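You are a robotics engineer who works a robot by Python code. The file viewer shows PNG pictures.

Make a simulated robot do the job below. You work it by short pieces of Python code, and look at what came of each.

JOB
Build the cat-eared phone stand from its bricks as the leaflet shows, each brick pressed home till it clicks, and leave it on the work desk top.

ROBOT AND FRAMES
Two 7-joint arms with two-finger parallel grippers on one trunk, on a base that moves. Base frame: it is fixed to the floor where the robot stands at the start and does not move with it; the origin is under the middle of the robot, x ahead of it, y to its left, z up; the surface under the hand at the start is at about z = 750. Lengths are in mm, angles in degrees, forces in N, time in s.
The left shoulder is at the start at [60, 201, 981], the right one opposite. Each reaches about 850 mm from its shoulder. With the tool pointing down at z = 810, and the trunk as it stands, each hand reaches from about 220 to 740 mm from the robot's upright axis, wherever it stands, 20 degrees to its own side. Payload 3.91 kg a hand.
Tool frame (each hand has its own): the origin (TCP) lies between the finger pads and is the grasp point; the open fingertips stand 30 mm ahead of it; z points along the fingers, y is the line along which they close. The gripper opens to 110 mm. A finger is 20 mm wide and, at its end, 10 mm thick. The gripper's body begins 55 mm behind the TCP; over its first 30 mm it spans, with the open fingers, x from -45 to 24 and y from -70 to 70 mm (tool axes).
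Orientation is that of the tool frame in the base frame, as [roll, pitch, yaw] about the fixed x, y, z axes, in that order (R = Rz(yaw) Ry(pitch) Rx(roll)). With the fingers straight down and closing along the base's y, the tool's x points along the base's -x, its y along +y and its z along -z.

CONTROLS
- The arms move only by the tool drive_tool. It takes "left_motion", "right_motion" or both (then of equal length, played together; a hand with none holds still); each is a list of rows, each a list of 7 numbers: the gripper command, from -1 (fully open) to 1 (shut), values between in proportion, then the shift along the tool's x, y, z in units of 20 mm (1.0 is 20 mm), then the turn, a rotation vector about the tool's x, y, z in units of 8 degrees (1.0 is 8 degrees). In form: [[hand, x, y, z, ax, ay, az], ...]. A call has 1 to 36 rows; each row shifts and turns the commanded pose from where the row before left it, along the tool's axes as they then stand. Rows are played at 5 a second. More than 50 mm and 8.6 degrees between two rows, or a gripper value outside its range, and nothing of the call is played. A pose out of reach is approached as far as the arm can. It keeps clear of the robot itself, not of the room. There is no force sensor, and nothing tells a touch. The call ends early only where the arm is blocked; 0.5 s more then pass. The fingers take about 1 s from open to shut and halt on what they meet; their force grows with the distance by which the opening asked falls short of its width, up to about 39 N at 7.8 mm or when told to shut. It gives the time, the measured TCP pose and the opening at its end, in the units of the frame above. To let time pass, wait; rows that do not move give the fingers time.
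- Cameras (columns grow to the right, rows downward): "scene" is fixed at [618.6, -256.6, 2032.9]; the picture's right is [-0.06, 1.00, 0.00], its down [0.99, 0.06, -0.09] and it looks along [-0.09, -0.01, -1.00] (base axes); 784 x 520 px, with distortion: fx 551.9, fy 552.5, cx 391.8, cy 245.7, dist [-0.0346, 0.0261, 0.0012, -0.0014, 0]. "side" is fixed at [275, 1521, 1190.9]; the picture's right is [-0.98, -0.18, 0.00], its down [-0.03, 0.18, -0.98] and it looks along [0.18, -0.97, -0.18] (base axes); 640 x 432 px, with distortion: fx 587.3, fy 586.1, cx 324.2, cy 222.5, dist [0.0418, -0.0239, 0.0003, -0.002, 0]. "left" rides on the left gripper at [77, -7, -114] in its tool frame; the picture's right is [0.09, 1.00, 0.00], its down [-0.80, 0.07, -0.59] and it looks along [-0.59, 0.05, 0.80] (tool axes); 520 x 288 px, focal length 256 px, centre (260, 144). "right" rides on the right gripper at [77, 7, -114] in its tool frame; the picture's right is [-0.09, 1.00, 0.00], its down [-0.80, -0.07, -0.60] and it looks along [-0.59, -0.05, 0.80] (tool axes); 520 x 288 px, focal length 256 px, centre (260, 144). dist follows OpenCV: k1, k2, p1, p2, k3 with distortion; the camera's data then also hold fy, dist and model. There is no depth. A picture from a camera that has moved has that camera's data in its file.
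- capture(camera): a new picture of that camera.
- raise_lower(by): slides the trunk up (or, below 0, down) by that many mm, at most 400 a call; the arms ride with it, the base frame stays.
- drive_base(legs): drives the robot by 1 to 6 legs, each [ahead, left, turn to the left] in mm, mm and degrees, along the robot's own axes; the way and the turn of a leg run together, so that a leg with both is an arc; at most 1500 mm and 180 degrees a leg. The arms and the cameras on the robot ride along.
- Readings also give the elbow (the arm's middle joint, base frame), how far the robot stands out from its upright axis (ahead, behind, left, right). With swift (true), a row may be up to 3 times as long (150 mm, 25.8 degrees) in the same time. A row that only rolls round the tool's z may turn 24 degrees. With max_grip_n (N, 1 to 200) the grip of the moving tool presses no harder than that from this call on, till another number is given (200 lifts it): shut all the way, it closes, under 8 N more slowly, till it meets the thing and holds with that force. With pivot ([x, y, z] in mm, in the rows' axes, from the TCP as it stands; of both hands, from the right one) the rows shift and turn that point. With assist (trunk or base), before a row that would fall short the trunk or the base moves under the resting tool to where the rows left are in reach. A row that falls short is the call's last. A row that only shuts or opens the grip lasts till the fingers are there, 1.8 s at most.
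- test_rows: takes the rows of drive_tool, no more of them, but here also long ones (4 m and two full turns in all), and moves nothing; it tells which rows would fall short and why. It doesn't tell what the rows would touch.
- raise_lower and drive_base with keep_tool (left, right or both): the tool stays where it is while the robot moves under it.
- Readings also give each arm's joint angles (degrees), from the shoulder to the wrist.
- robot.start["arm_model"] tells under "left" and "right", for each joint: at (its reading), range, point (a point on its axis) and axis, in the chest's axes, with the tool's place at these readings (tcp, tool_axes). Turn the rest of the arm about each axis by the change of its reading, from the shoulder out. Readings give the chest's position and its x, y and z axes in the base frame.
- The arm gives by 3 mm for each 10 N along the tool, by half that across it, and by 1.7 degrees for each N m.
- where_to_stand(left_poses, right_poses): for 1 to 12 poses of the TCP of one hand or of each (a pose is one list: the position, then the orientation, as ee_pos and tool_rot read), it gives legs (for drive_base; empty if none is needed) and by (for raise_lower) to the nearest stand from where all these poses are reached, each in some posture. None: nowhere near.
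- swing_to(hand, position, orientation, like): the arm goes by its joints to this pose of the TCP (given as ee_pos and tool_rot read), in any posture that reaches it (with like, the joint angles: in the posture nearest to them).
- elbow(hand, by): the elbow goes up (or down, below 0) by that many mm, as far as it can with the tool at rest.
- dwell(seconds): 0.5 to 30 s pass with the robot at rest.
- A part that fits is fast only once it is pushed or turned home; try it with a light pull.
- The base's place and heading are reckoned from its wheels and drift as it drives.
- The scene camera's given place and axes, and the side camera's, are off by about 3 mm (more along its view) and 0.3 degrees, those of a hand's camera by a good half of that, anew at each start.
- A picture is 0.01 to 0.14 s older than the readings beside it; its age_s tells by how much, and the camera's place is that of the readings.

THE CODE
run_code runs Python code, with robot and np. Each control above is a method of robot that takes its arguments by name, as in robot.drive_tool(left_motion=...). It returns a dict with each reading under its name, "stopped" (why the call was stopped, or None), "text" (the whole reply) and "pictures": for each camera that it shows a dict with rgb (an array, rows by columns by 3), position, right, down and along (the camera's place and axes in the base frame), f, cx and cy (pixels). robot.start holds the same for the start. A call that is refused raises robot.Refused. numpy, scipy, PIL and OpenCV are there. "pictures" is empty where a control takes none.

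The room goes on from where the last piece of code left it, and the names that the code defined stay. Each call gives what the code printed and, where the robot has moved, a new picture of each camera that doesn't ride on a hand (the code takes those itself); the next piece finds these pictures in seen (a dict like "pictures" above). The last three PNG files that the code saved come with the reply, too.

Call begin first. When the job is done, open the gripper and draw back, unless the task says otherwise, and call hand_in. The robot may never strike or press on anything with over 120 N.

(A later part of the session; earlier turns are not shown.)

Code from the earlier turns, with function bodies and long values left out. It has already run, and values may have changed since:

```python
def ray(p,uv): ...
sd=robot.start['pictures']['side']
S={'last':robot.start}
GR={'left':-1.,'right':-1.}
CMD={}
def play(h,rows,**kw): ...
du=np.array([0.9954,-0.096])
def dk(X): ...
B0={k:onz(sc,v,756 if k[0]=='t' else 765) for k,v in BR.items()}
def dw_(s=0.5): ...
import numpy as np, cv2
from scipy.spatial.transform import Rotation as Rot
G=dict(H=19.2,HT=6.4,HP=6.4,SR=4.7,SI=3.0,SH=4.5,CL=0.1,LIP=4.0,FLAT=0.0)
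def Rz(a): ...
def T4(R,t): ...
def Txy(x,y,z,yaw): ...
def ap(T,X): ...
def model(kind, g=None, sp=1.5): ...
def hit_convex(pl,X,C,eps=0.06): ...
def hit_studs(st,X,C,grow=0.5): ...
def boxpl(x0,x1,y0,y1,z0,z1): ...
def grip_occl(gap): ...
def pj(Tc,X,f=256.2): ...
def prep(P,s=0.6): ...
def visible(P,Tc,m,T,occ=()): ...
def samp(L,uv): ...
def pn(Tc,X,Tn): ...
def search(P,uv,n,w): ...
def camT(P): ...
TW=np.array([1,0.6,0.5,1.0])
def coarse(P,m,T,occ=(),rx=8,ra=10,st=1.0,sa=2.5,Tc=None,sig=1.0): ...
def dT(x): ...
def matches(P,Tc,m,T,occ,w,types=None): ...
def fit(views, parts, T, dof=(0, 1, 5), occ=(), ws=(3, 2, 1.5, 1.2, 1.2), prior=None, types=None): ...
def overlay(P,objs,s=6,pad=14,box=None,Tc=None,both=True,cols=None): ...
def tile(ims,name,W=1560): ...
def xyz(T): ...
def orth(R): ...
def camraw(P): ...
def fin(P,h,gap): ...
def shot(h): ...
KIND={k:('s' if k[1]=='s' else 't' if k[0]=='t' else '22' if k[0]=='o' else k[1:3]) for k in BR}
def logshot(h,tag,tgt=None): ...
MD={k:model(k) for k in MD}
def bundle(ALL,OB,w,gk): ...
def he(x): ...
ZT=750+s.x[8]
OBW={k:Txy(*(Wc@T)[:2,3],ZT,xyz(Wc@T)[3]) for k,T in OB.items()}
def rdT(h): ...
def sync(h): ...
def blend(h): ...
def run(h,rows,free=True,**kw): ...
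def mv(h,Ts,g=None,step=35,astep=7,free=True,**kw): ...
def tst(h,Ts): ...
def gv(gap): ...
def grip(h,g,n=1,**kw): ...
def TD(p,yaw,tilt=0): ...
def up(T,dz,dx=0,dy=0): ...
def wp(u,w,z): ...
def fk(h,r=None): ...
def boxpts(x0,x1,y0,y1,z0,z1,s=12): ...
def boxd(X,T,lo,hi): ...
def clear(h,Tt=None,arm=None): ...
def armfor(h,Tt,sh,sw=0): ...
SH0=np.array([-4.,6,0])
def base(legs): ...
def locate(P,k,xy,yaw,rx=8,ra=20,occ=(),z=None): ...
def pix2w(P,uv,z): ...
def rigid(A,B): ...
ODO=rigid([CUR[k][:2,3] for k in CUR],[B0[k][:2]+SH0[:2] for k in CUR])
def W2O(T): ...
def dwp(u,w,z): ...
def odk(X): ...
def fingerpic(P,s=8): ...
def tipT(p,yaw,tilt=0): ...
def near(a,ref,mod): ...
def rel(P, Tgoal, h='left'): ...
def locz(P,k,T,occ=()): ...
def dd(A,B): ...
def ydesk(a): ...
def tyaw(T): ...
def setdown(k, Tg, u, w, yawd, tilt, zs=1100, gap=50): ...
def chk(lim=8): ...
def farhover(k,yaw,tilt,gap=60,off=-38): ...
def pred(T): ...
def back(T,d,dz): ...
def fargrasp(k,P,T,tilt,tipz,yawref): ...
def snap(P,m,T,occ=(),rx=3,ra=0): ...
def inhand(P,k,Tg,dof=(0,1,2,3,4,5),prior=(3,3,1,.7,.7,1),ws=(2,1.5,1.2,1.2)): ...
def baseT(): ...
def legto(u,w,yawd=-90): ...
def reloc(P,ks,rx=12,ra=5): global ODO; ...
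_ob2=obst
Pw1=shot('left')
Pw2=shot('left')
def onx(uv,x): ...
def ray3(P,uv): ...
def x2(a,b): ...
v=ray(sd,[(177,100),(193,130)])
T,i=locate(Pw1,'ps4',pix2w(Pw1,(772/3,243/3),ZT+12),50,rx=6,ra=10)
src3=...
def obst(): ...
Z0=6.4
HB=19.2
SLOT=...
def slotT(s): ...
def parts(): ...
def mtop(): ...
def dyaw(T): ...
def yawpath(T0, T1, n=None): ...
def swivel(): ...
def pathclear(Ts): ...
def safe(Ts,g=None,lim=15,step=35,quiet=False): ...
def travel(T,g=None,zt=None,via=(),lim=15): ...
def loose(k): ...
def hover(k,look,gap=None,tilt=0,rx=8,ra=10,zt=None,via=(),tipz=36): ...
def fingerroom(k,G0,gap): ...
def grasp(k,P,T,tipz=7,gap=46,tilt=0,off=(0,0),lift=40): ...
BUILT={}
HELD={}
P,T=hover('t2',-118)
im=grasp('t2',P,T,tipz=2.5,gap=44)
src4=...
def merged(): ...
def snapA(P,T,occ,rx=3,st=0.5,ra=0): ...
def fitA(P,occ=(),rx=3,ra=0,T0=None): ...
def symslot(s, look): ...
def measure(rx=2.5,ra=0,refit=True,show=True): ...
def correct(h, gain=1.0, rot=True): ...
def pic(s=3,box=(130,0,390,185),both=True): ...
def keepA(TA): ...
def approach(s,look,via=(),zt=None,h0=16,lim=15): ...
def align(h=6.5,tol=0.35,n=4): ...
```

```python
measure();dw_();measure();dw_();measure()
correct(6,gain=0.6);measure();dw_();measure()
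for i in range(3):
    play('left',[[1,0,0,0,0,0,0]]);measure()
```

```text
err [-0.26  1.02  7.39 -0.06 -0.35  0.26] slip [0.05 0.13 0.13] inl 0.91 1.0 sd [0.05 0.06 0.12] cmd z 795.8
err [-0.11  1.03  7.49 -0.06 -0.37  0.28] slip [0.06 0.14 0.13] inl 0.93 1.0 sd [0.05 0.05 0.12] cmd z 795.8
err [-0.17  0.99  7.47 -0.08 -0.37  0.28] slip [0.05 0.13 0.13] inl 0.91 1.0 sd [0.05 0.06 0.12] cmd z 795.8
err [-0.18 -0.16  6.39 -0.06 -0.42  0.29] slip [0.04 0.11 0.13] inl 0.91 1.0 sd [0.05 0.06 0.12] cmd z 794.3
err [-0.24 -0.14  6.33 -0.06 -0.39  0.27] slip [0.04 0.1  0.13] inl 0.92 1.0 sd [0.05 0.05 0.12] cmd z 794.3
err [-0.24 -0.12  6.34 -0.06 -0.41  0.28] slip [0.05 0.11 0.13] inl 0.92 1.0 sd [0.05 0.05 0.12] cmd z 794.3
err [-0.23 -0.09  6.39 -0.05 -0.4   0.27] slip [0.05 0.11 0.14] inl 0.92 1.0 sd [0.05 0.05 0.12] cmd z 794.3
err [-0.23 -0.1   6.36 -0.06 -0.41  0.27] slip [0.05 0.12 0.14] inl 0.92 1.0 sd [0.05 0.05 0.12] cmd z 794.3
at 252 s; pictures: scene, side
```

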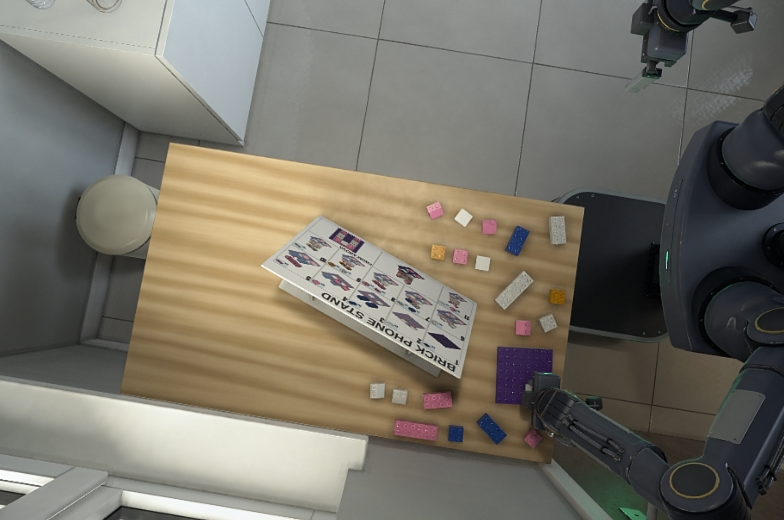

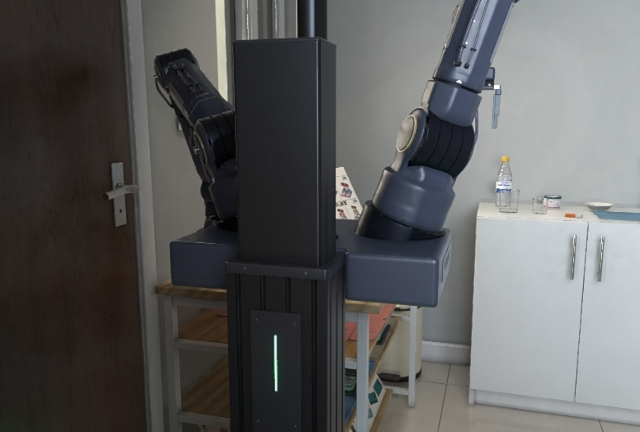

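```python
def down(d,step=3): mv('left',up(CMD['left'],-d),step=step,free=False)
ims=[]
for i in range(5):
    down(1.5);e=measure();print('   rd z',S['last']['left_ee_pos'][2],S['last']['left_finger_gap'])
    if i in(2,4): ims.append(pic(4,(175,40,345,165)))
tile(ims,'a.png')
```

```text
err [ 0.39  0.12  4.37 -0.1  -0.25  0.29] slip [0.04 0.11 0.12] inl 0.92 0.97 sd [0.05 0.05 0.12] cmd z 792.8
   rd z 792.1 30.6
err [-0.   -0.04  3.86 -0.15 -0.36  0.33] slip [0.04 0.11 0.1 ] inl 0.93 0.99 sd [0.05 0.05 0.12] cmd z 791.3
   rd z 791.7 30.6
err [-0.01 -0.01  3.42 -0.12 -0.38  0.29] slip [0.03 0.09 0.1 ] inl 0.92 1.0 sd [0.05 0.05 0.12] cmd z 789.8
   rd z 792.4 30.6
err [-0.01  0.    3.18 -0.04 -0.41  0.29] slip [0.03 0.08 0.09] inl 0.91 1.0 sd [0.05 0.05 0.12] cmd z 788.3
   rd z 792.0 30.6
err [ 0.02 -0.05  2.32 -0.04 -0.34  0.26] slip [0.03 0.1  0.13] inl 0.92 1.0 sd [0.05 0.05 0.12] cmd z 786.8
   rd z 789.6 30.6
at 254 s; pictures: scene, side, a.png
```

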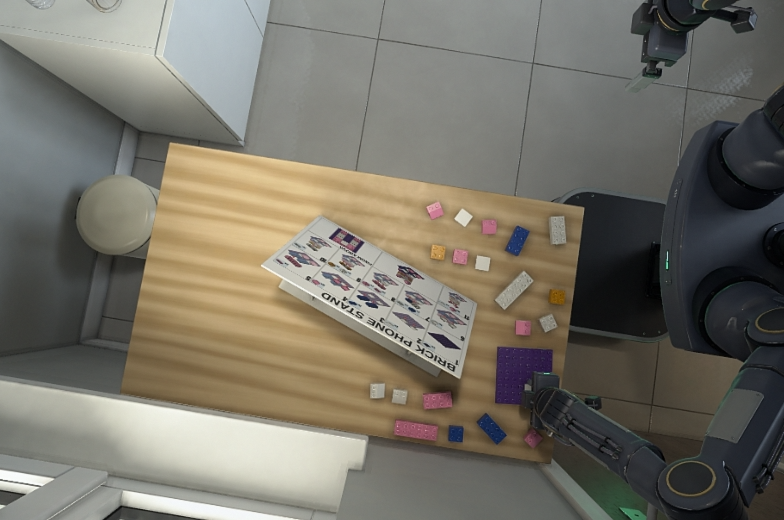

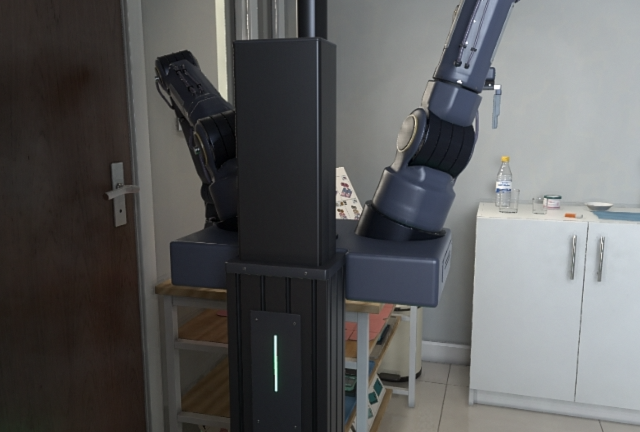

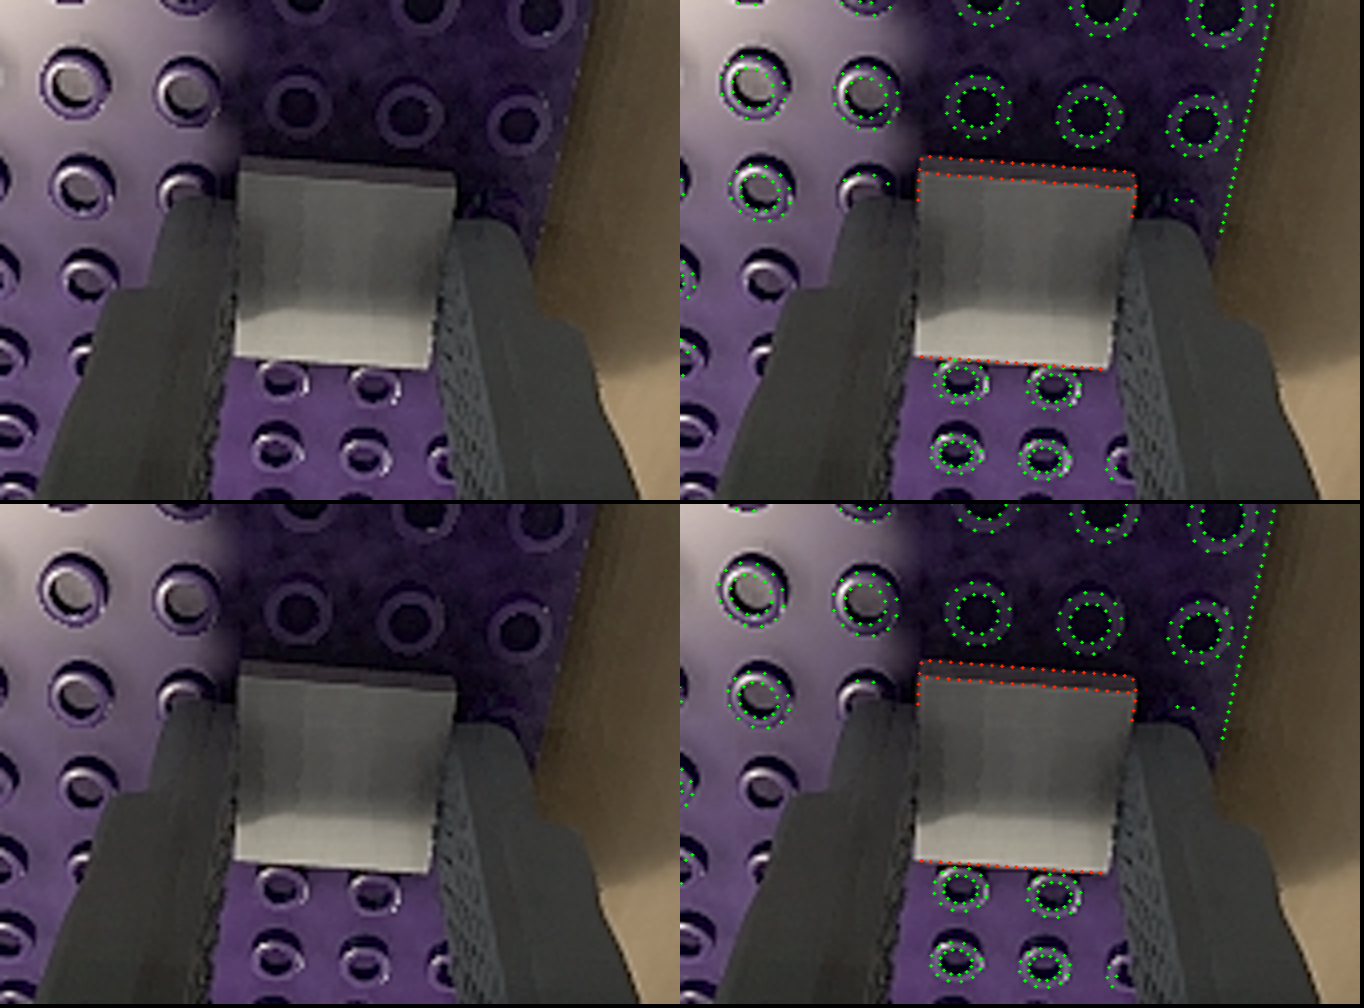

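```python
for i in range(2):
    down(1.5);e=measure();print('   rd z',S['last']['left_ee_pos'][2],S['last']['left_finger_gap'])
```

```text
err [-0.   -0.02  2.36 -0.03 -0.28  0.28] slip [0.02 0.08 0.13] inl 0.92 1.0 sd [0.05 0.05 0.12] cmd z 785.3
   rd z 789.6 30.6
err [ 0.01 -0.02  2.34 -0.03 -0.27  0.27] slip [0.02 0.08 0.12] inl 0.92 1.0 sd [0.05 0.05 0.12] cmd z 783.8
   rd z 789.6 30.6
at 255 s; pictures: scene, side
```

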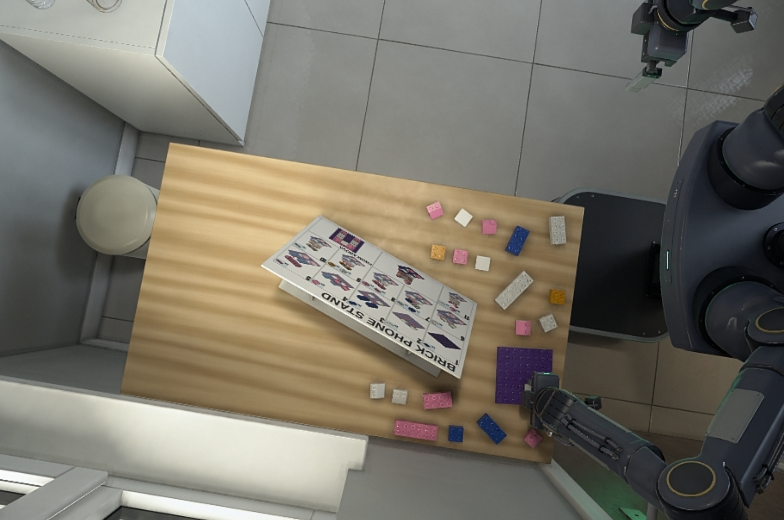

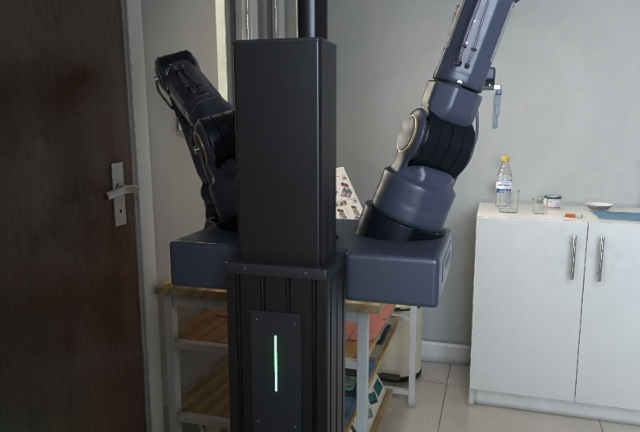

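```python
src5=r'''
def seat(P,s,k=None,TA=None,dof=(2,),h=0):
    # height of a part above its seat, from one picture; the part is left out of the build's fit
    k=k or BUILT.get(s);m=MD[KIND[k]];keep=BUILT.pop(s,None)
    try:
        mo=dict(m);mo['eps']=-1.0
        if TA is None: TA,ia=fitA(P,[(mo,W2O(OBW['P'])@slotT(s)@T4(np.eye(3),[0,0,h]))])
        occ=[(mm,TA@l) for mm,l in parts()];best=None
        for h0 in (0,1.5,3,4.5):
            T,i=fit([P],[(m,np.eye(4))],TA@slotT(s)@T4(np.eye(3),[0,0,h0]),dof=dof,occ=occ,ws=(1.5,1.2,1.2))
            if best is None or i['inl']>best[1]['inl']+.02: best=(T,i)
    finally:
        if keep is not None: BUILT[s]=keep
    return dd(TA@slotT(s),best[0]),best[1],TA,best[0]
def tipabove(P,TA,s,top):
    # fingertip centre relative to the top of the part in its seat
    return ap(np.linalg.inv(TA@slotT(s)),ap(P['Tt'],[0,0,30]))-[0,0,top]
def presstop(s,k,top,overs=(2,4,6,8,10),off=(0,0)):
    TA=W2O(OBW['P']);c=ap(TA@slotT(s),[off[0],off[1],top]);yaw=tyaw(CMD['left'])
    mv('left',tipT(c+[0,0,CMD['left'][2,3]-30-c[2]],yaw),g=GR['left']);grip('left',1)
    mv('left',tipT(c+[0,0,7],yaw),step=8)
    mo=dict(MD[KIND[k]]);mo['eps']=-1.0;keep=BUILT.pop(s,None);out=[]
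    def see():
        P=shot('left');TA,ia=fitA(P,[(mo,W2O(OBW['P'])@slotT(s)@T4(np.eye(3),[0,0,1]))]);t=tipabove(P,TA,s,top);return P,TA,t
    P,TA,t=see();print('tip',t);d=-(TA@slotT(s))[:3,:3]@(t-[off[0],off[1],0]);T0=up(CMD['left'],d[2],d[0],d[1])
    mv('left',up(T0,4),step=4,free=False)
    for o in overs:
        mv('left',up(T0,-o),step=3,free=False);P,TA,t=see();print('over',o,'tip',t);out.append(t[2])
    mv('left',up(T0,3),step=5,free=False);mv('left',up(T0,30),step=20)
    if keep is not None: BUILT[s]=keep
    return out
'''
exec(src5)
mv('left',up(CMD['left'],6.0),step=3,free=False);grip('left',gv(44));mv('left',up(CMD['left'],25),step=12)
P=shot('left');e,i,TA,T=seat(P,'tL','t2',h=2);print('seat',e,i)
im0=overlay(P,[(MD['P'],TA),(MD['t'],T)],s=4,box=[175,20,345,145],cols=[(0,255,0),(255,0,0)])
presstop('tL','t2',6.4)
grip('left',gv(70));P=shot('left');e,i,TA,T=seat(P,'tL','t2');print('seat',e,i)
tile([im0,overlay(P,[(MD['P'],TA),(MD['t'],T)],s=4,box=[175,20,345,145],cols=[(0,255,0),(255,0,0)])],'a.png')
```

```text
seat [-0.    0.    2.43  0.   -0.    0.  ] {'n': 104, 'inl': 0.99, 'rms': 0.22, 'sd': array([0.26])}
tip [-1.27 -0.85  6.57]
over 2 tip [0.61 0.35 2.16]
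over 4 tip [0.6  0.34 0.65]
over 6 tip [0.61 0.36 0.57]
over 8 tip [0.61 0.35 0.53]
over 10 tip [0.61 0.36 0.44]
seat [-0.   0.   0.5 -0.   0.  -0. ] {'n': 105, 'inl': 1.0, 'rms': 0.18, 'sd': array([0.27])}
at 265 s; pictures: scene, side, a.png
```

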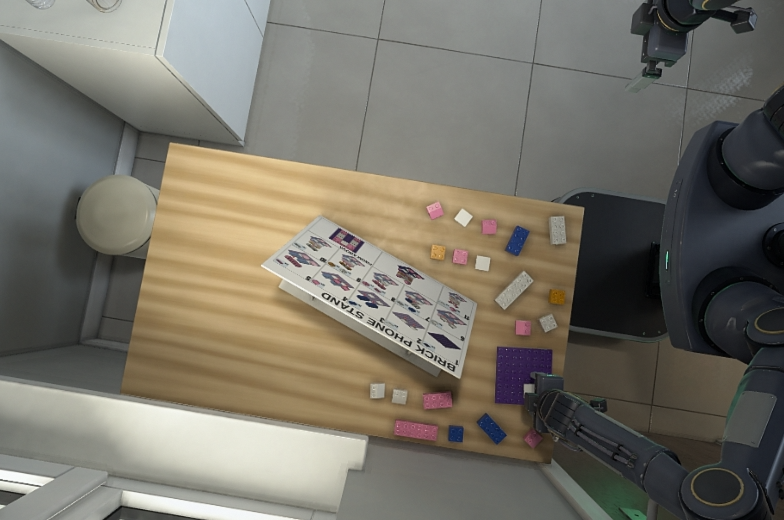

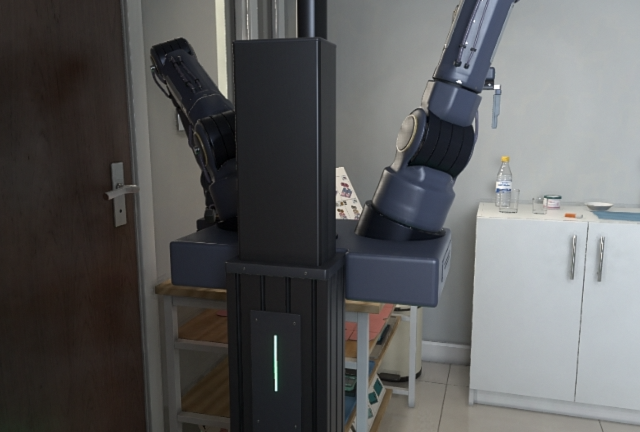

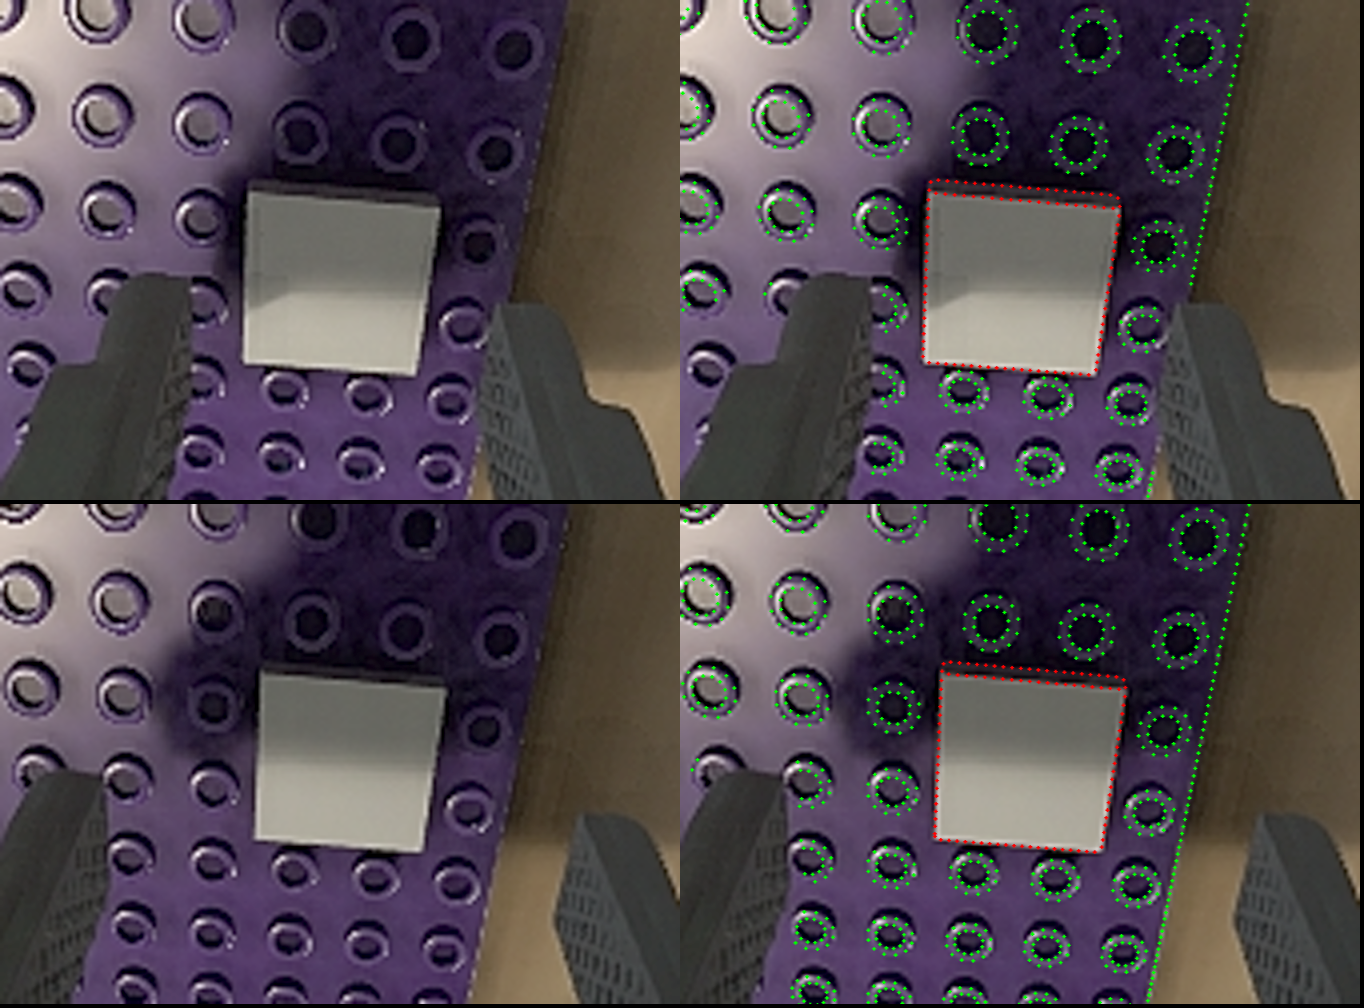

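```python
G['HP']=6.05;MD['P']=model('P')
presstop('tL','t2',6.4,overs=(4,10,13,16))
BUILT['tL']='t2'
P,T=hover('t3',-90)
im=grasp('t3',P,T,tipz=2.5,gap=44)
def align(h=6.5,tol=0.45,n=5):
    for i in range(n):
        correct(h,gain=1.0 if i==0 else 0.6);e=measure()
        if max(abs(e[0]),abs(e[1]))<tol and abs(e[5])<0.5: break
    return e
approach('tR',-84);align()
tile([im,pic()],'a.png')
```

```text
tip [-1.17 -1.12  6.45]
over 4 tip [ 0.19 -0.31  0.32]
over 10 tip [ 0.17 -0.33  0.22]
over 13 tip [ 0.17 -0.33  0.13]
over 16 tip [ 0.17 -0.3  -0.07]
path {'leaf': ('tool', 49)} now {} q [2.8, 67.9, 12.9, 84.9, -52.5, 41.8, 46.4]
t3 seen [2.81 0.08 0.   0.13] {'n': 105, 'inl': 0.99, 'rms': 0.14, 'sd': array([0.11, 0.12, 0.51]), 's': np.float64(0.57)}
finger room {}
t3 gap 30.9 30.9 in hand [ 0.06  0.08 -0.41 -0.01 -0.19 -0.14] {'n': 70, 'inl': 0.99, 'rms': 0.17, 'sd': array([0.39, 0.29, 0.71, 0.67, 0.57, 0.6 ])}
path {'leaf': ('tool', 56), 'wall': ('upper', 48)} now {} q [25.6, 50.2, -1.1, 113.2, -67.5, 18.5, 44.5]
err [-1.03  2.31 15.7   0.04  0.03 -0.03] slip [0.1  0.02 0.02] inl 0.95 1.0 sd [0.06 0.06 0.13] cmd z 804.9
err [ 0.1  -0.4   6.72  0.05  0.02 -0.06] slip [0.03 0.03 0.01] inl 0.95 1.0 sd [0.06 0.06 0.13] cmd z 795.7
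at 286 s; pictures: scene, side, a.png
```

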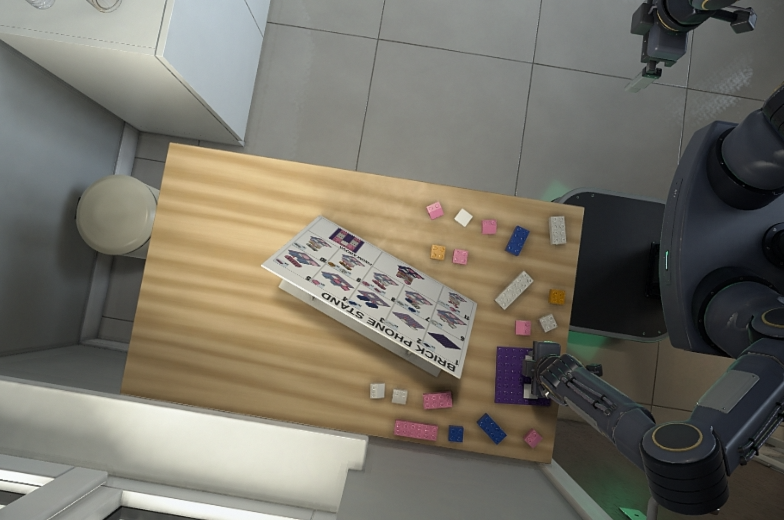

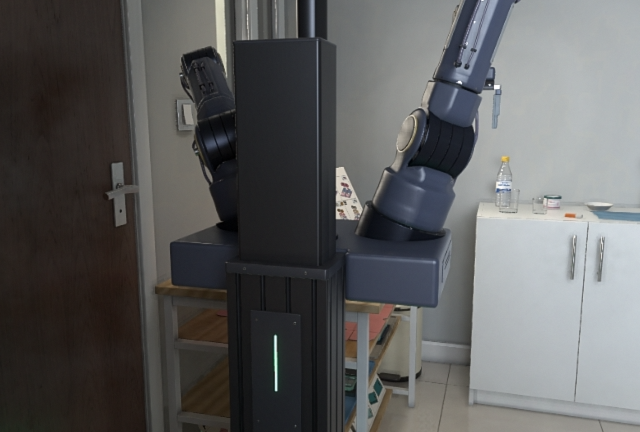

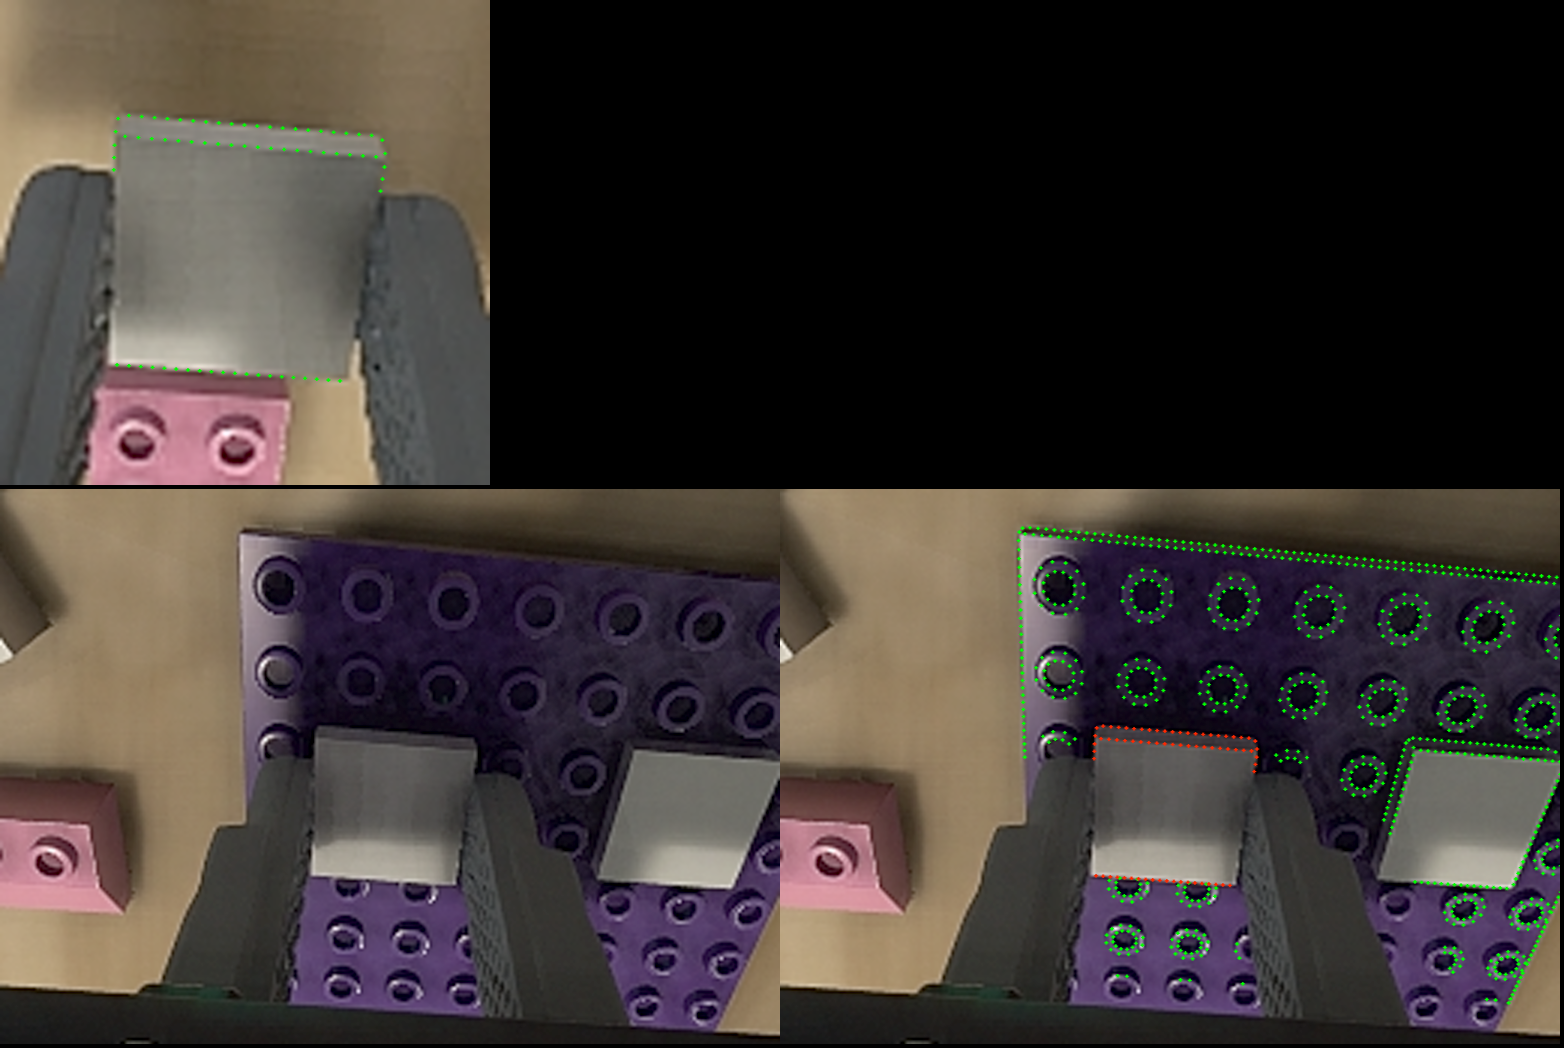

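```python
src6=r'''
def insert(overs,stop=None):
    # overs: commanded depths below the seat
    e=HELD['e'];z0=CMD['left'][2,3]-e[2];HELD['z0']=z0;log=[]
    for o in overs:
        mv('left',up(CMD['left'],z0-o-CMD['left'][2,3]),step=3,free=False);e=measure(show=False,rx=1.5);sl=dd(HELD['Th'],HELD['Thn'])
        if np.linalg.norm(sl[:3])>0.5: HELD['Th']=HELD['Thn']
        print('  over',o,'err',e,'slip',sl[:3],'inl',HELD['ia']['inl'],HELD['ih']['inl']);log.append(e[2])
        if max(abs(e[0]),abs(e[1]))>1.3 and e[2]<5.2 or (e[2]>4.1 and o>=1): raise RuntimeError('not entering')
        if stop is not None and e[2]<stop: break
    return log
def release(gap=44,lift=28):
    e=HELD['e'];sl=dd(HELD['Th0'],HELD['Thn'])[2] if 'Th0' in HELD else 0
    mv('left',up(CMD['left'],HELD['z0']+e[2]-0.3-CMD['left'][2,3]),step=4,free=False)
    grip('left',gv(gap));mv('left',up(CMD['left'],lift),step=10)
def check(s,k,h=0,sc=4):
    P=shot('left');e,i,TA,T=seat(P,s,k,h=h);print(s,'seat',e[2].round(2),i);keepA(TA)
    uv=pj(camT(P),T[:3,3]);x0=int(np.clip(uv[0]-95,0,330));y0=int(np.clip(uv[1]-60,0,160))
    objs=[(m,TA@l) for m,l in parts()]+([] if s in BUILT else [(MD[KIND[k]],T)])
    return overlay(P,objs,s=sc,box=[x0,y0,x0+190,y0+130],cols=[(0,255,0)]*(len(objs)-1)+[(255,0,0)])
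'''
exec(src6)
insert((-4,-2,0,2,3.5),stop=2.6);release()
presstop('tR','t3',6.4,overs=(2,5,9,12))
grip('left',gv(70));im=check('tR','t3');BUILT['tR']='t3'
P,T=hover('b24a',-197.6)
tile([im,overlay(P,[(MD['24'],T)],s=4,pad=22,both=False)],'a.png')
```

```text
over -4 err [ 1.09 -1.12  4.81  0.05  0.05 -0.04] slip [0.01 0.03 0.01] inl 0.96 1.0
  over -2 err [ 0.55 -0.82  4.77  0.18  0.1  -0.04] slip [0.02 0.03 0.02] inl 0.95 0.97
  over 0 err [ 0.56 -0.84  4.79  0.19  0.09 -0.04] slip [0.02 0.04 0.02] inl 0.96 0.97
  over 2 err [ 0.59 -0.84  4.78  0.22  0.   -0.04] slip [-0.01  0.04  0.01] inl 0.96 0.99
Traceback (most recent call last):
  File "code43", line 24, in <module>
    insert((-4,-2,0,2,3.5),stop=2.6);release()
    ~~~~~~^^^^^^^^^^^^^^^^^^^^^^^^^^
RuntimeError: not entering
at 287 s; pictures: scene, side
```

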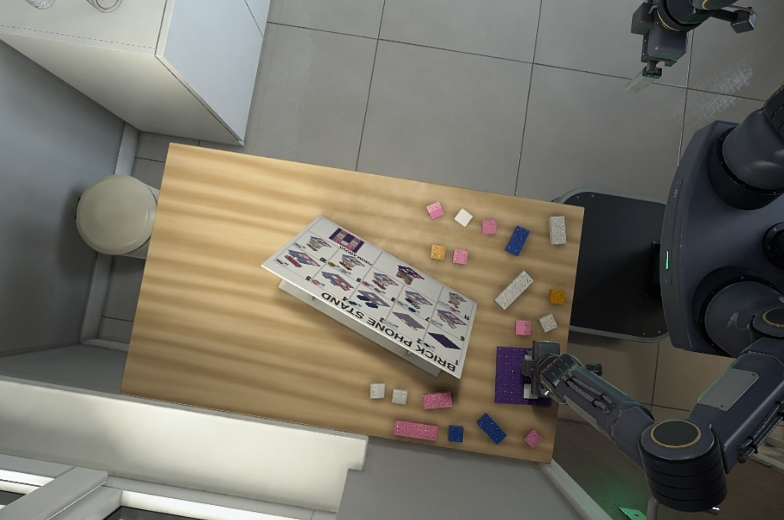

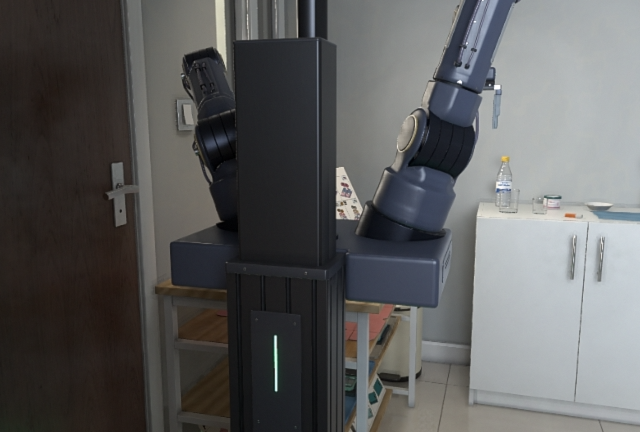

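```python
src7=r'''
def lateral(gain,z):
    Th=HELD['Thn'];Sl=HELD['Sl'];Tb=HELD['Tb'];e=HELD['e']
    da=-e[5]*gain if abs(e[5])>0.15 else 0;d=-(Sl[:3,:3]@ap(np.linalg.inv(Sl),Tb[:3,3])*1);d=Sl[:3,3]+Sl[:3,2]*e[2]-Tb[:3,3];d*=gain
    c=CMD['left'];d[2]=z-c[2,3];pb=(c@Th)[:3,3];mv('left',T4(Rz(da),pb-Rz(da)@pb+d)@c,step=4,free=False)
def engage(z0=None,n=14):
    e=HELD['e'];z0=CMD['left'][2,3]-e[2] if z0 is None else z0;HELD['z0']=z0
    for i in range(n):
        lat=max(abs(e[0]),abs(e[1]));h=CMD['left'][2,3]-z0
        if e[2]<4.25 and lat<0.5: return e
        if e[2]>5.3: hh=3.9;gain=0.5
        elif lat<0.45 and abs(e[5])<0.6: hh=max(min(h,3.9)-1.5,0.5);gain=0.3
        elif h<3: hh=5.6;gain=0.6
        else: hh=3.9;gain=0.8
        lateral(gain,z0+hh);e=measure(show=False,rx=2);print('  h',round(hh,1),'err',e,'inl',HELD['ia']['inl'],HELD['ih']['inl'])
    raise RuntimeError('not engaged')
def insert(overs,stop=None):
    z0=HELD['z0'];log=[]
    for o in overs:
        if z0-o>CMD['left'][2,3]-0.5: continue
        mv('left',up(CMD['left'],z0-o-CMD['left'][2,3]),step=3,free=False);e=measure(show=False,rx=1.5);sl=dd(HELD['Th'],HELD['Thn'])
        if np.linalg.norm(sl[:3])>0.5: HELD['Th']=HELD['Thn']
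        print('  over',o,'err',e,'slip',sl[:3],'inl',HELD['ia']['inl'],HELD['ih']['inl']);log.append(e[2])
        if max(abs(e[0]),abs(e[1]))>1.3 or (e[2]>4.3 and o>=1): raise RuntimeError('not entering')
        if stop is not None and e[2]<stop: break
    return log
'''
exec(src7)
z0=HELD['z0'];mv('left',up(CMD['left'],z0+6-CMD['left'][2,3]),step=4,free=False);measure()
engage(z0)
insert((0,2,3.5),stop=2.6)
```

```text
err [-0.68 -0.61  6.11  0.07  0.09 -0.05] slip [-0.02  0.02  0.  ] inl 0.95 0.97 sd [0.06 0.06 0.13] cmd z 795.0
  h 3.9 err [-0.23 -0.04  4.08  0.11  0.21  0.05] inl 0.96 0.97
  over 0 err [-0.22 -0.05  3.54  0.1   0.15  0.03] slip [-0.03  0.02 -0.04] inl 0.97 1.0
  over 2 err [-0.23 -0.06  1.91  0.05  0.07  0.07] slip [-0.05  0.02 -0.  ] inl 0.97 1.0
at 290 s; pictures: scene, side
```

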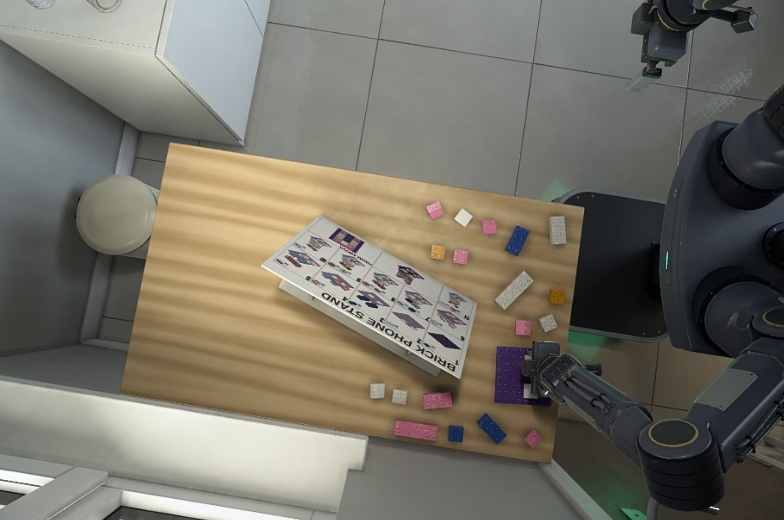

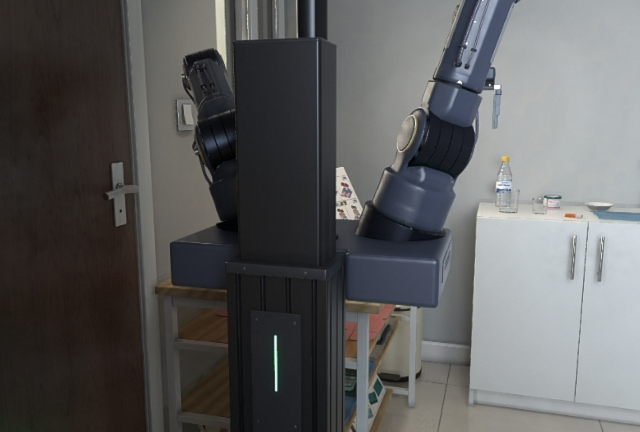

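```python
release()
presstop('tR','t3',6.4,overs=(2,5,9,12))
grip('left',gv(70));im=check('tR','t3');BUILT['tR']='t3'
P,T=hover('b24a',-17.6)
im2=grasp('b24a',P,T,tipz=6.5,gap=46)
tile([im,im2],'a.png')
```

```text
tip [-0.3  -0.2   6.55]
over 2 tip [-0.15  0.16  1.62]
over 5 tip [-0.17  0.13  0.32]
over 9 tip [-0.15  0.12  0.24]
over 12 tip [-0.17  0.13  0.15]
tR seat 0.17 {'n': 104, 'inl': 1.0, 'rms': 0.19, 'sd': array([0.28])}
path {} now {} q [-18.6, 67.0, -4.6, 96.5, -34.8, 26.9, 121.5]
b24a seen [-0.95  0.23  0.    0.26] {'n': 354, 'inl': 0.94, 'rms': 0.2, 'sd': array([0.07, 0.06, 0.17]), 's': np.float64(0.53)}
finger room {'ps2': 18.4}
b24a gap 30.4 30.4 in hand [-0.33 -0.09  0.2   0.19 -0.04 -0.2 ] {'n': 303, 'inl': 0.94, 'rms': 0.2, 'sd': array([0.22, 0.17, 0.31, 0.45, 0.3 , 0.18])}
at 308 s; pictures: scene, side, a.png
```

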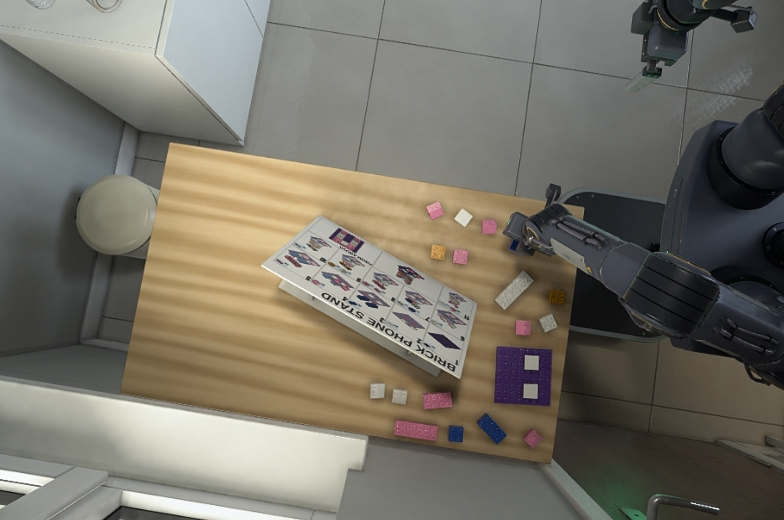

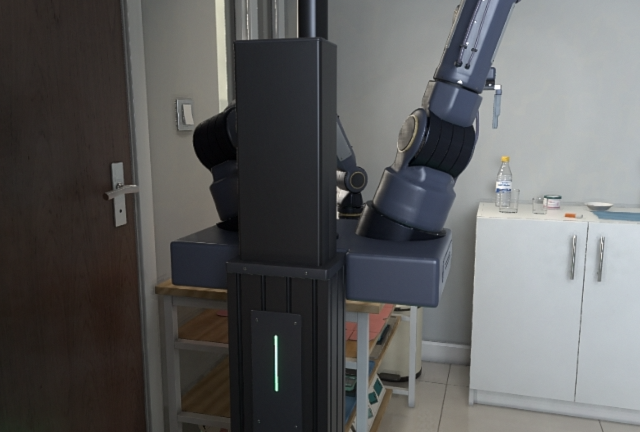

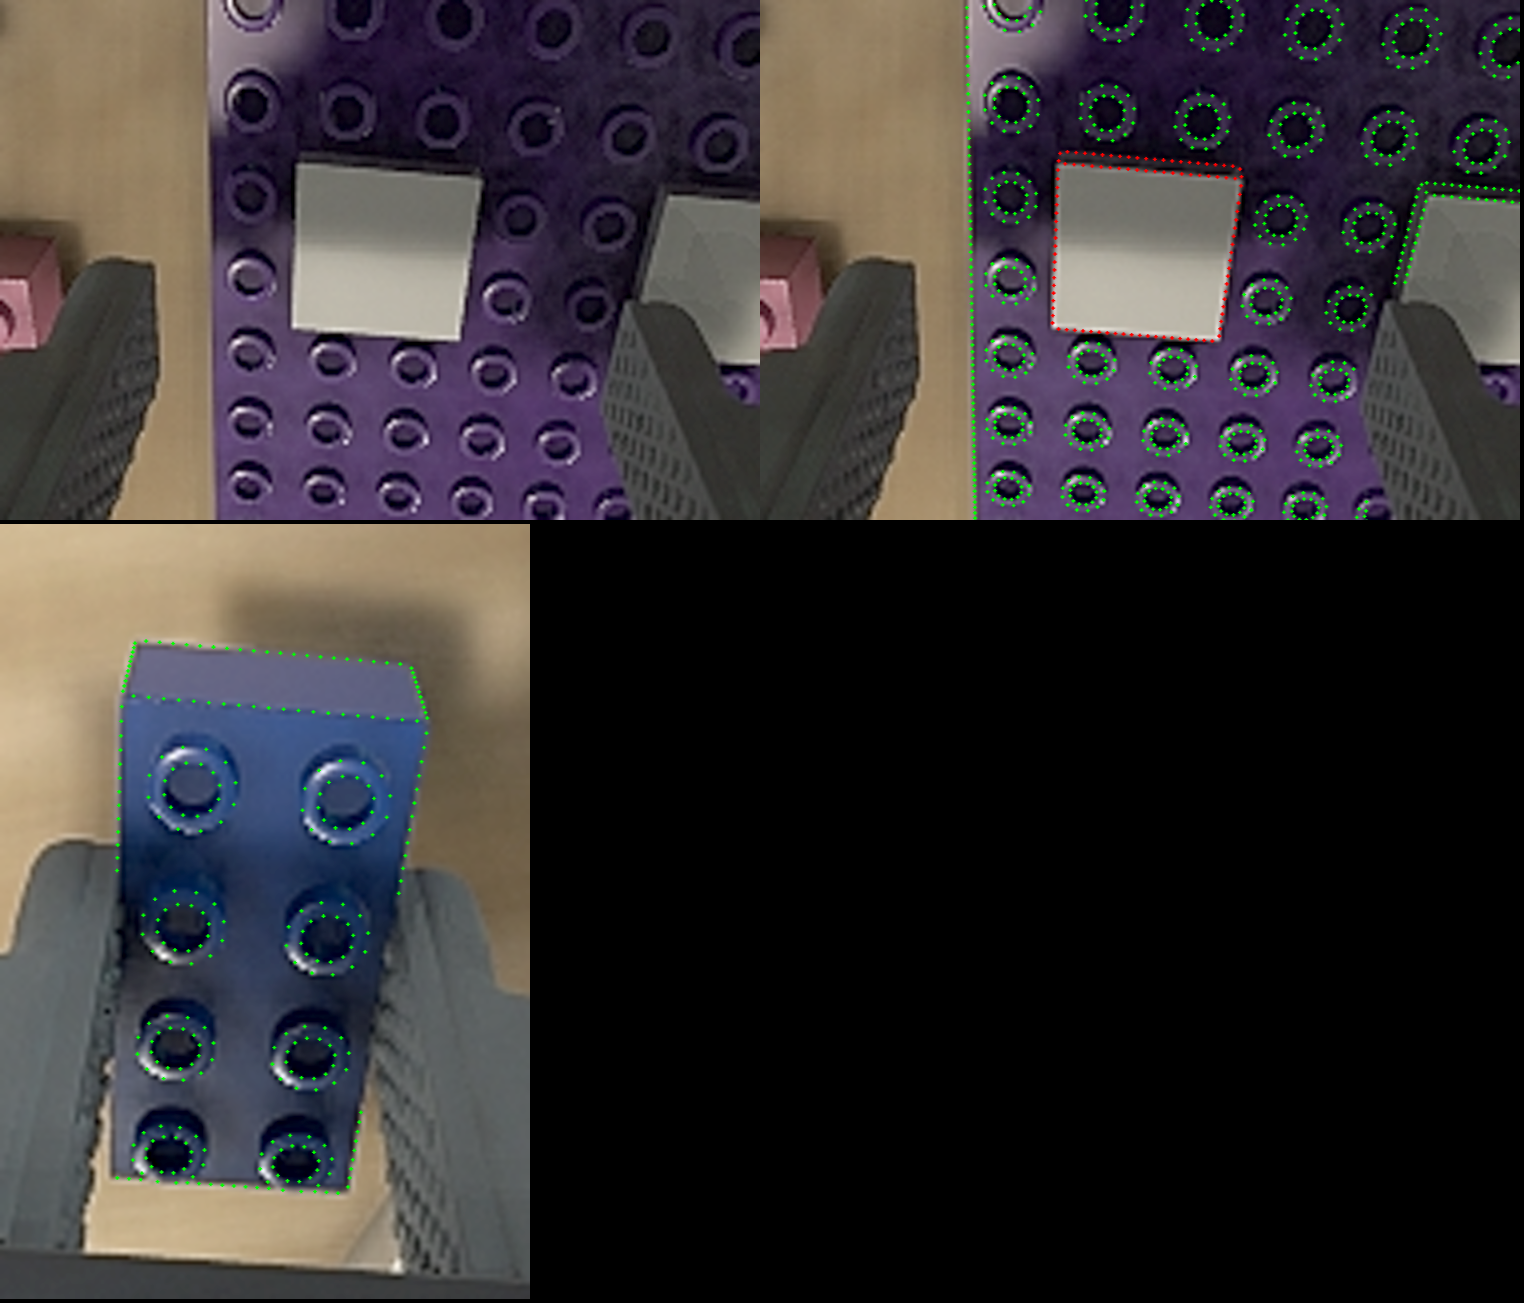

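```python
src8=r'''
def correctb(h,bias,gain=1.0):
    Th=HELD['Thn'];Sl=HELD['Sl'];Tb=HELD['Tb'];e=HELD['e']
    d=Sl[:3,3]+Sl[:3,2]*h+HELD['TA'][:3,:3]@[bias[0],bias[1],0]-Tb[:3,3];d[:2]*=gain;da=-e[5]*gain
    c=CMD['left'];pb=(c@Th)[:3,3];mv('left',T4(Rz(da),pb-Rz(da)@pb+d)@c,step=5,free=False)
def merr(): return (np.linalg.inv(HELD['TA'])@HELD['Tb'])[:2,3]-HELD['l'][:2,3]
def lower(hn=0,bias=(0,0)):
    # hn: height of a touching neighbour above the seat; bias: way to keep off it (model x,y)
    b=np.array(bias,float)
    if hn>5:
        for i in range(4):
            correctb(hn+2.5,b,1.0 if i==0 else 0.6);e=measure()
            if np.abs(merr()-b).max()<0.6 and abs(e[5])<0.5: break
        hs=[5.8] if hn<10 else [hn-3,6.5]
        for h in hs:
            correctb(h,b,0.5);e=measure()
            if e[2]>h+1.5: raise RuntimeError('held up')
        correctb(5.8,b*0.1,0.9);e=measure()
    else: e=align(6.3)
    return e
'''
exec(src8)
approach('bL',-84);lower(6.4,(0,1.2))
im=pic();engage();insert((0,2,4,6,8,10,12))
tile([im,pic()],'a.png')
```

```text
path {} now {'wall': ('upper', 54)} q [39.5, 51.3, 11.1, 99.8, -57.3, 30.4, 22.6]
err [-1.03 -0.78 14.53  0.03  0.09 -0.31] slip [ 0.01  0.01 -0.17] inl 0.91 0.94 sd [0.05 0.07 0.15] cmd z 808.3
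err [ 0.45  0.67  8.89 -0.01  0.13  0.15] slip [ 0.05  0.03 -0.24] inl 0.91 0.94 sd [0.05 0.07 0.15] cmd z 802.6
err [ 1.33 -0.11  9.07  0.    0.18  0.13] slip [ 0.05  0.04 -0.22] inl 0.92 0.94 sd [0.05 0.07 0.15] cmd z 802.6
err [1.24 0.17 6.11 0.02 0.19 0.14] slip [ 0.06  0.02 -0.23] inl 0.91 0.94 sd [0.05 0.07 0.14] cmd z 799.4
err [ 1.06  0.18  6.26  0.05  0.22 -0.29] slip [ 0.05  0.05 -0.22] inl 0.91 0.93 sd [0.05 0.07 0.14] cmd z 799.1
  h 3.9 err [ 1.05 -0.01  4.11  0.07  0.23 -0.38] inl 0.9 0.92
  h 3.9 err [ 2.45 -0.1   4.98 -0.04  0.01 -0.15] inl 0.62 0.93
  h 3.9 err [-0.   -0.04  3.51  0.03 -0.17 -0.16] inl 0.91 0.89
  over 0 err [ 0.01 -0.06  3.1   0.08 -0.28 -0.16] slip [ 0.04  0.03 -0.21] inl 0.92 0.91
  over 2 err [-0.02 -0.06  3.11  0.21 -0.33 -0.15] slip [ 0.03  0.05 -0.21] inl 0.92 0.91
  over 4 err [-0.02 -0.07  2.77  0.22 -0.34 -0.13] slip [ 0.02  0.03 -0.19] inl 0.9 0.93
  over 6 err [-0.08 -0.1   1.4   0.21 -0.25 -0.07] slip [-0.03 -0.02 -0.14] inl 0.91 0.91
  over 8 err [-0.08 -0.07  0.27  0.16 -0.18 -0.07] slip [-0.04 -0.   -0.11] inl 0.9 0.94
  over 10 err [ 1.64 -0.19  0.12  0.1   0.06 -0.11] slip [-0.08 -0.03 -0.07] inl 0.63 0.89
Traceback (most recent call last):
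  File "code46", line 25, in <module>
    im=pic();engage();insert((0,2,4,6,8,10,12))
                      ~~~~~~^^^^^^^^^^^^^^^^^^^
RuntimeError: not entering
at 319 s; pictures: scene, side
```

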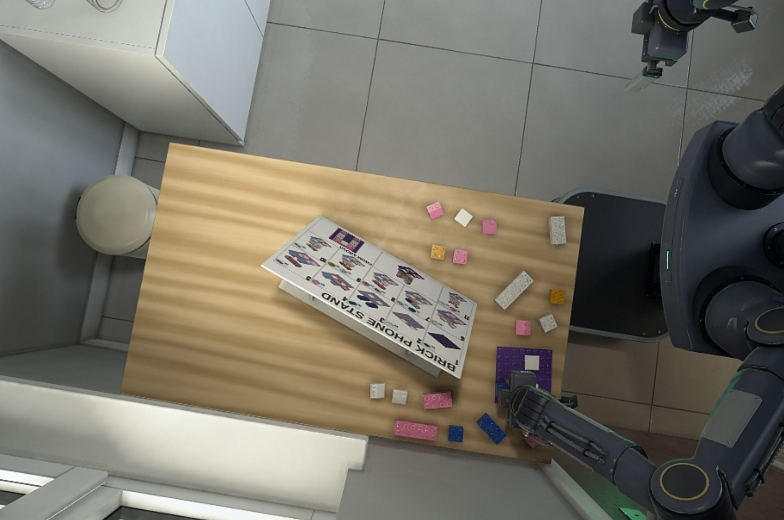

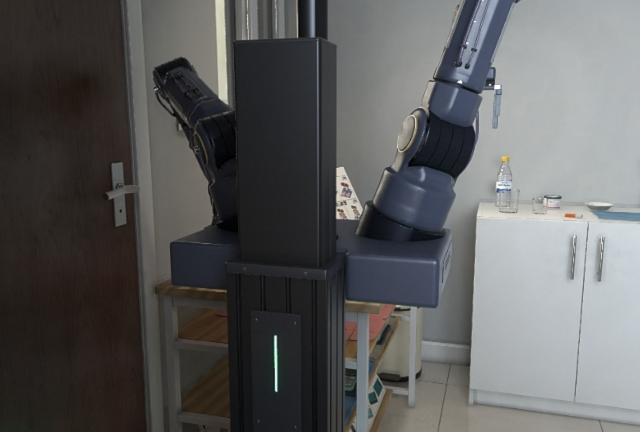

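```python
def fitA(P,occ=(),rx=3,ra=0,T0=None):
    T0=W2O(OBW['P']) if T0 is None else T0;best=None
    for r,a,dz in((max(rx,3.5),ra,0),(6,1,0),(6,1,1.5),(6,1,-1.5)):
        T=snapA(P,up(T0,dz),occ,r,0.5,a)
        T,i=fit([P],parts(),T,dof=range(6),occ=occ,ws=(2,1.5,1.2,1.2),prior=(5,5,1.0,.15,.15,2))
        if best is None or i['inl']>best[1]['inl']: best=(T,i)
        if best[1]['inl']>0.82: break
    return best
measure();insert((12,14));im=pic();release()
im2=check('bL','b24a');BUILT['bL']='b24a'
tile([im,im2],'a.png')
```

```text
err [-0.05 -0.11  0.08  0.08 -0.   -0.08] slip [-0.03 -0.02 -0.11] inl 0.9 0.94 sd [0.05 0.07 0.13] cmd z 782.8
  over 12 err [ 0.02 -0.06 -0.09  0.06  0.05 -0.03] slip [ 0.01 -0.   -0.11] inl 0.9 0.94
  over 14 err [ 0.05 -0.03 -0.08  0.15 -0.02 -0.05] slip [ 0.03  0.01 -0.11] inl 0.91 0.94
bL seat -0.04 {'n': 330, 'inl': 0.94, 'rms': 0.22, 'sd': array([0.16])}
at 323 s; pictures: scene, side, a.png
```

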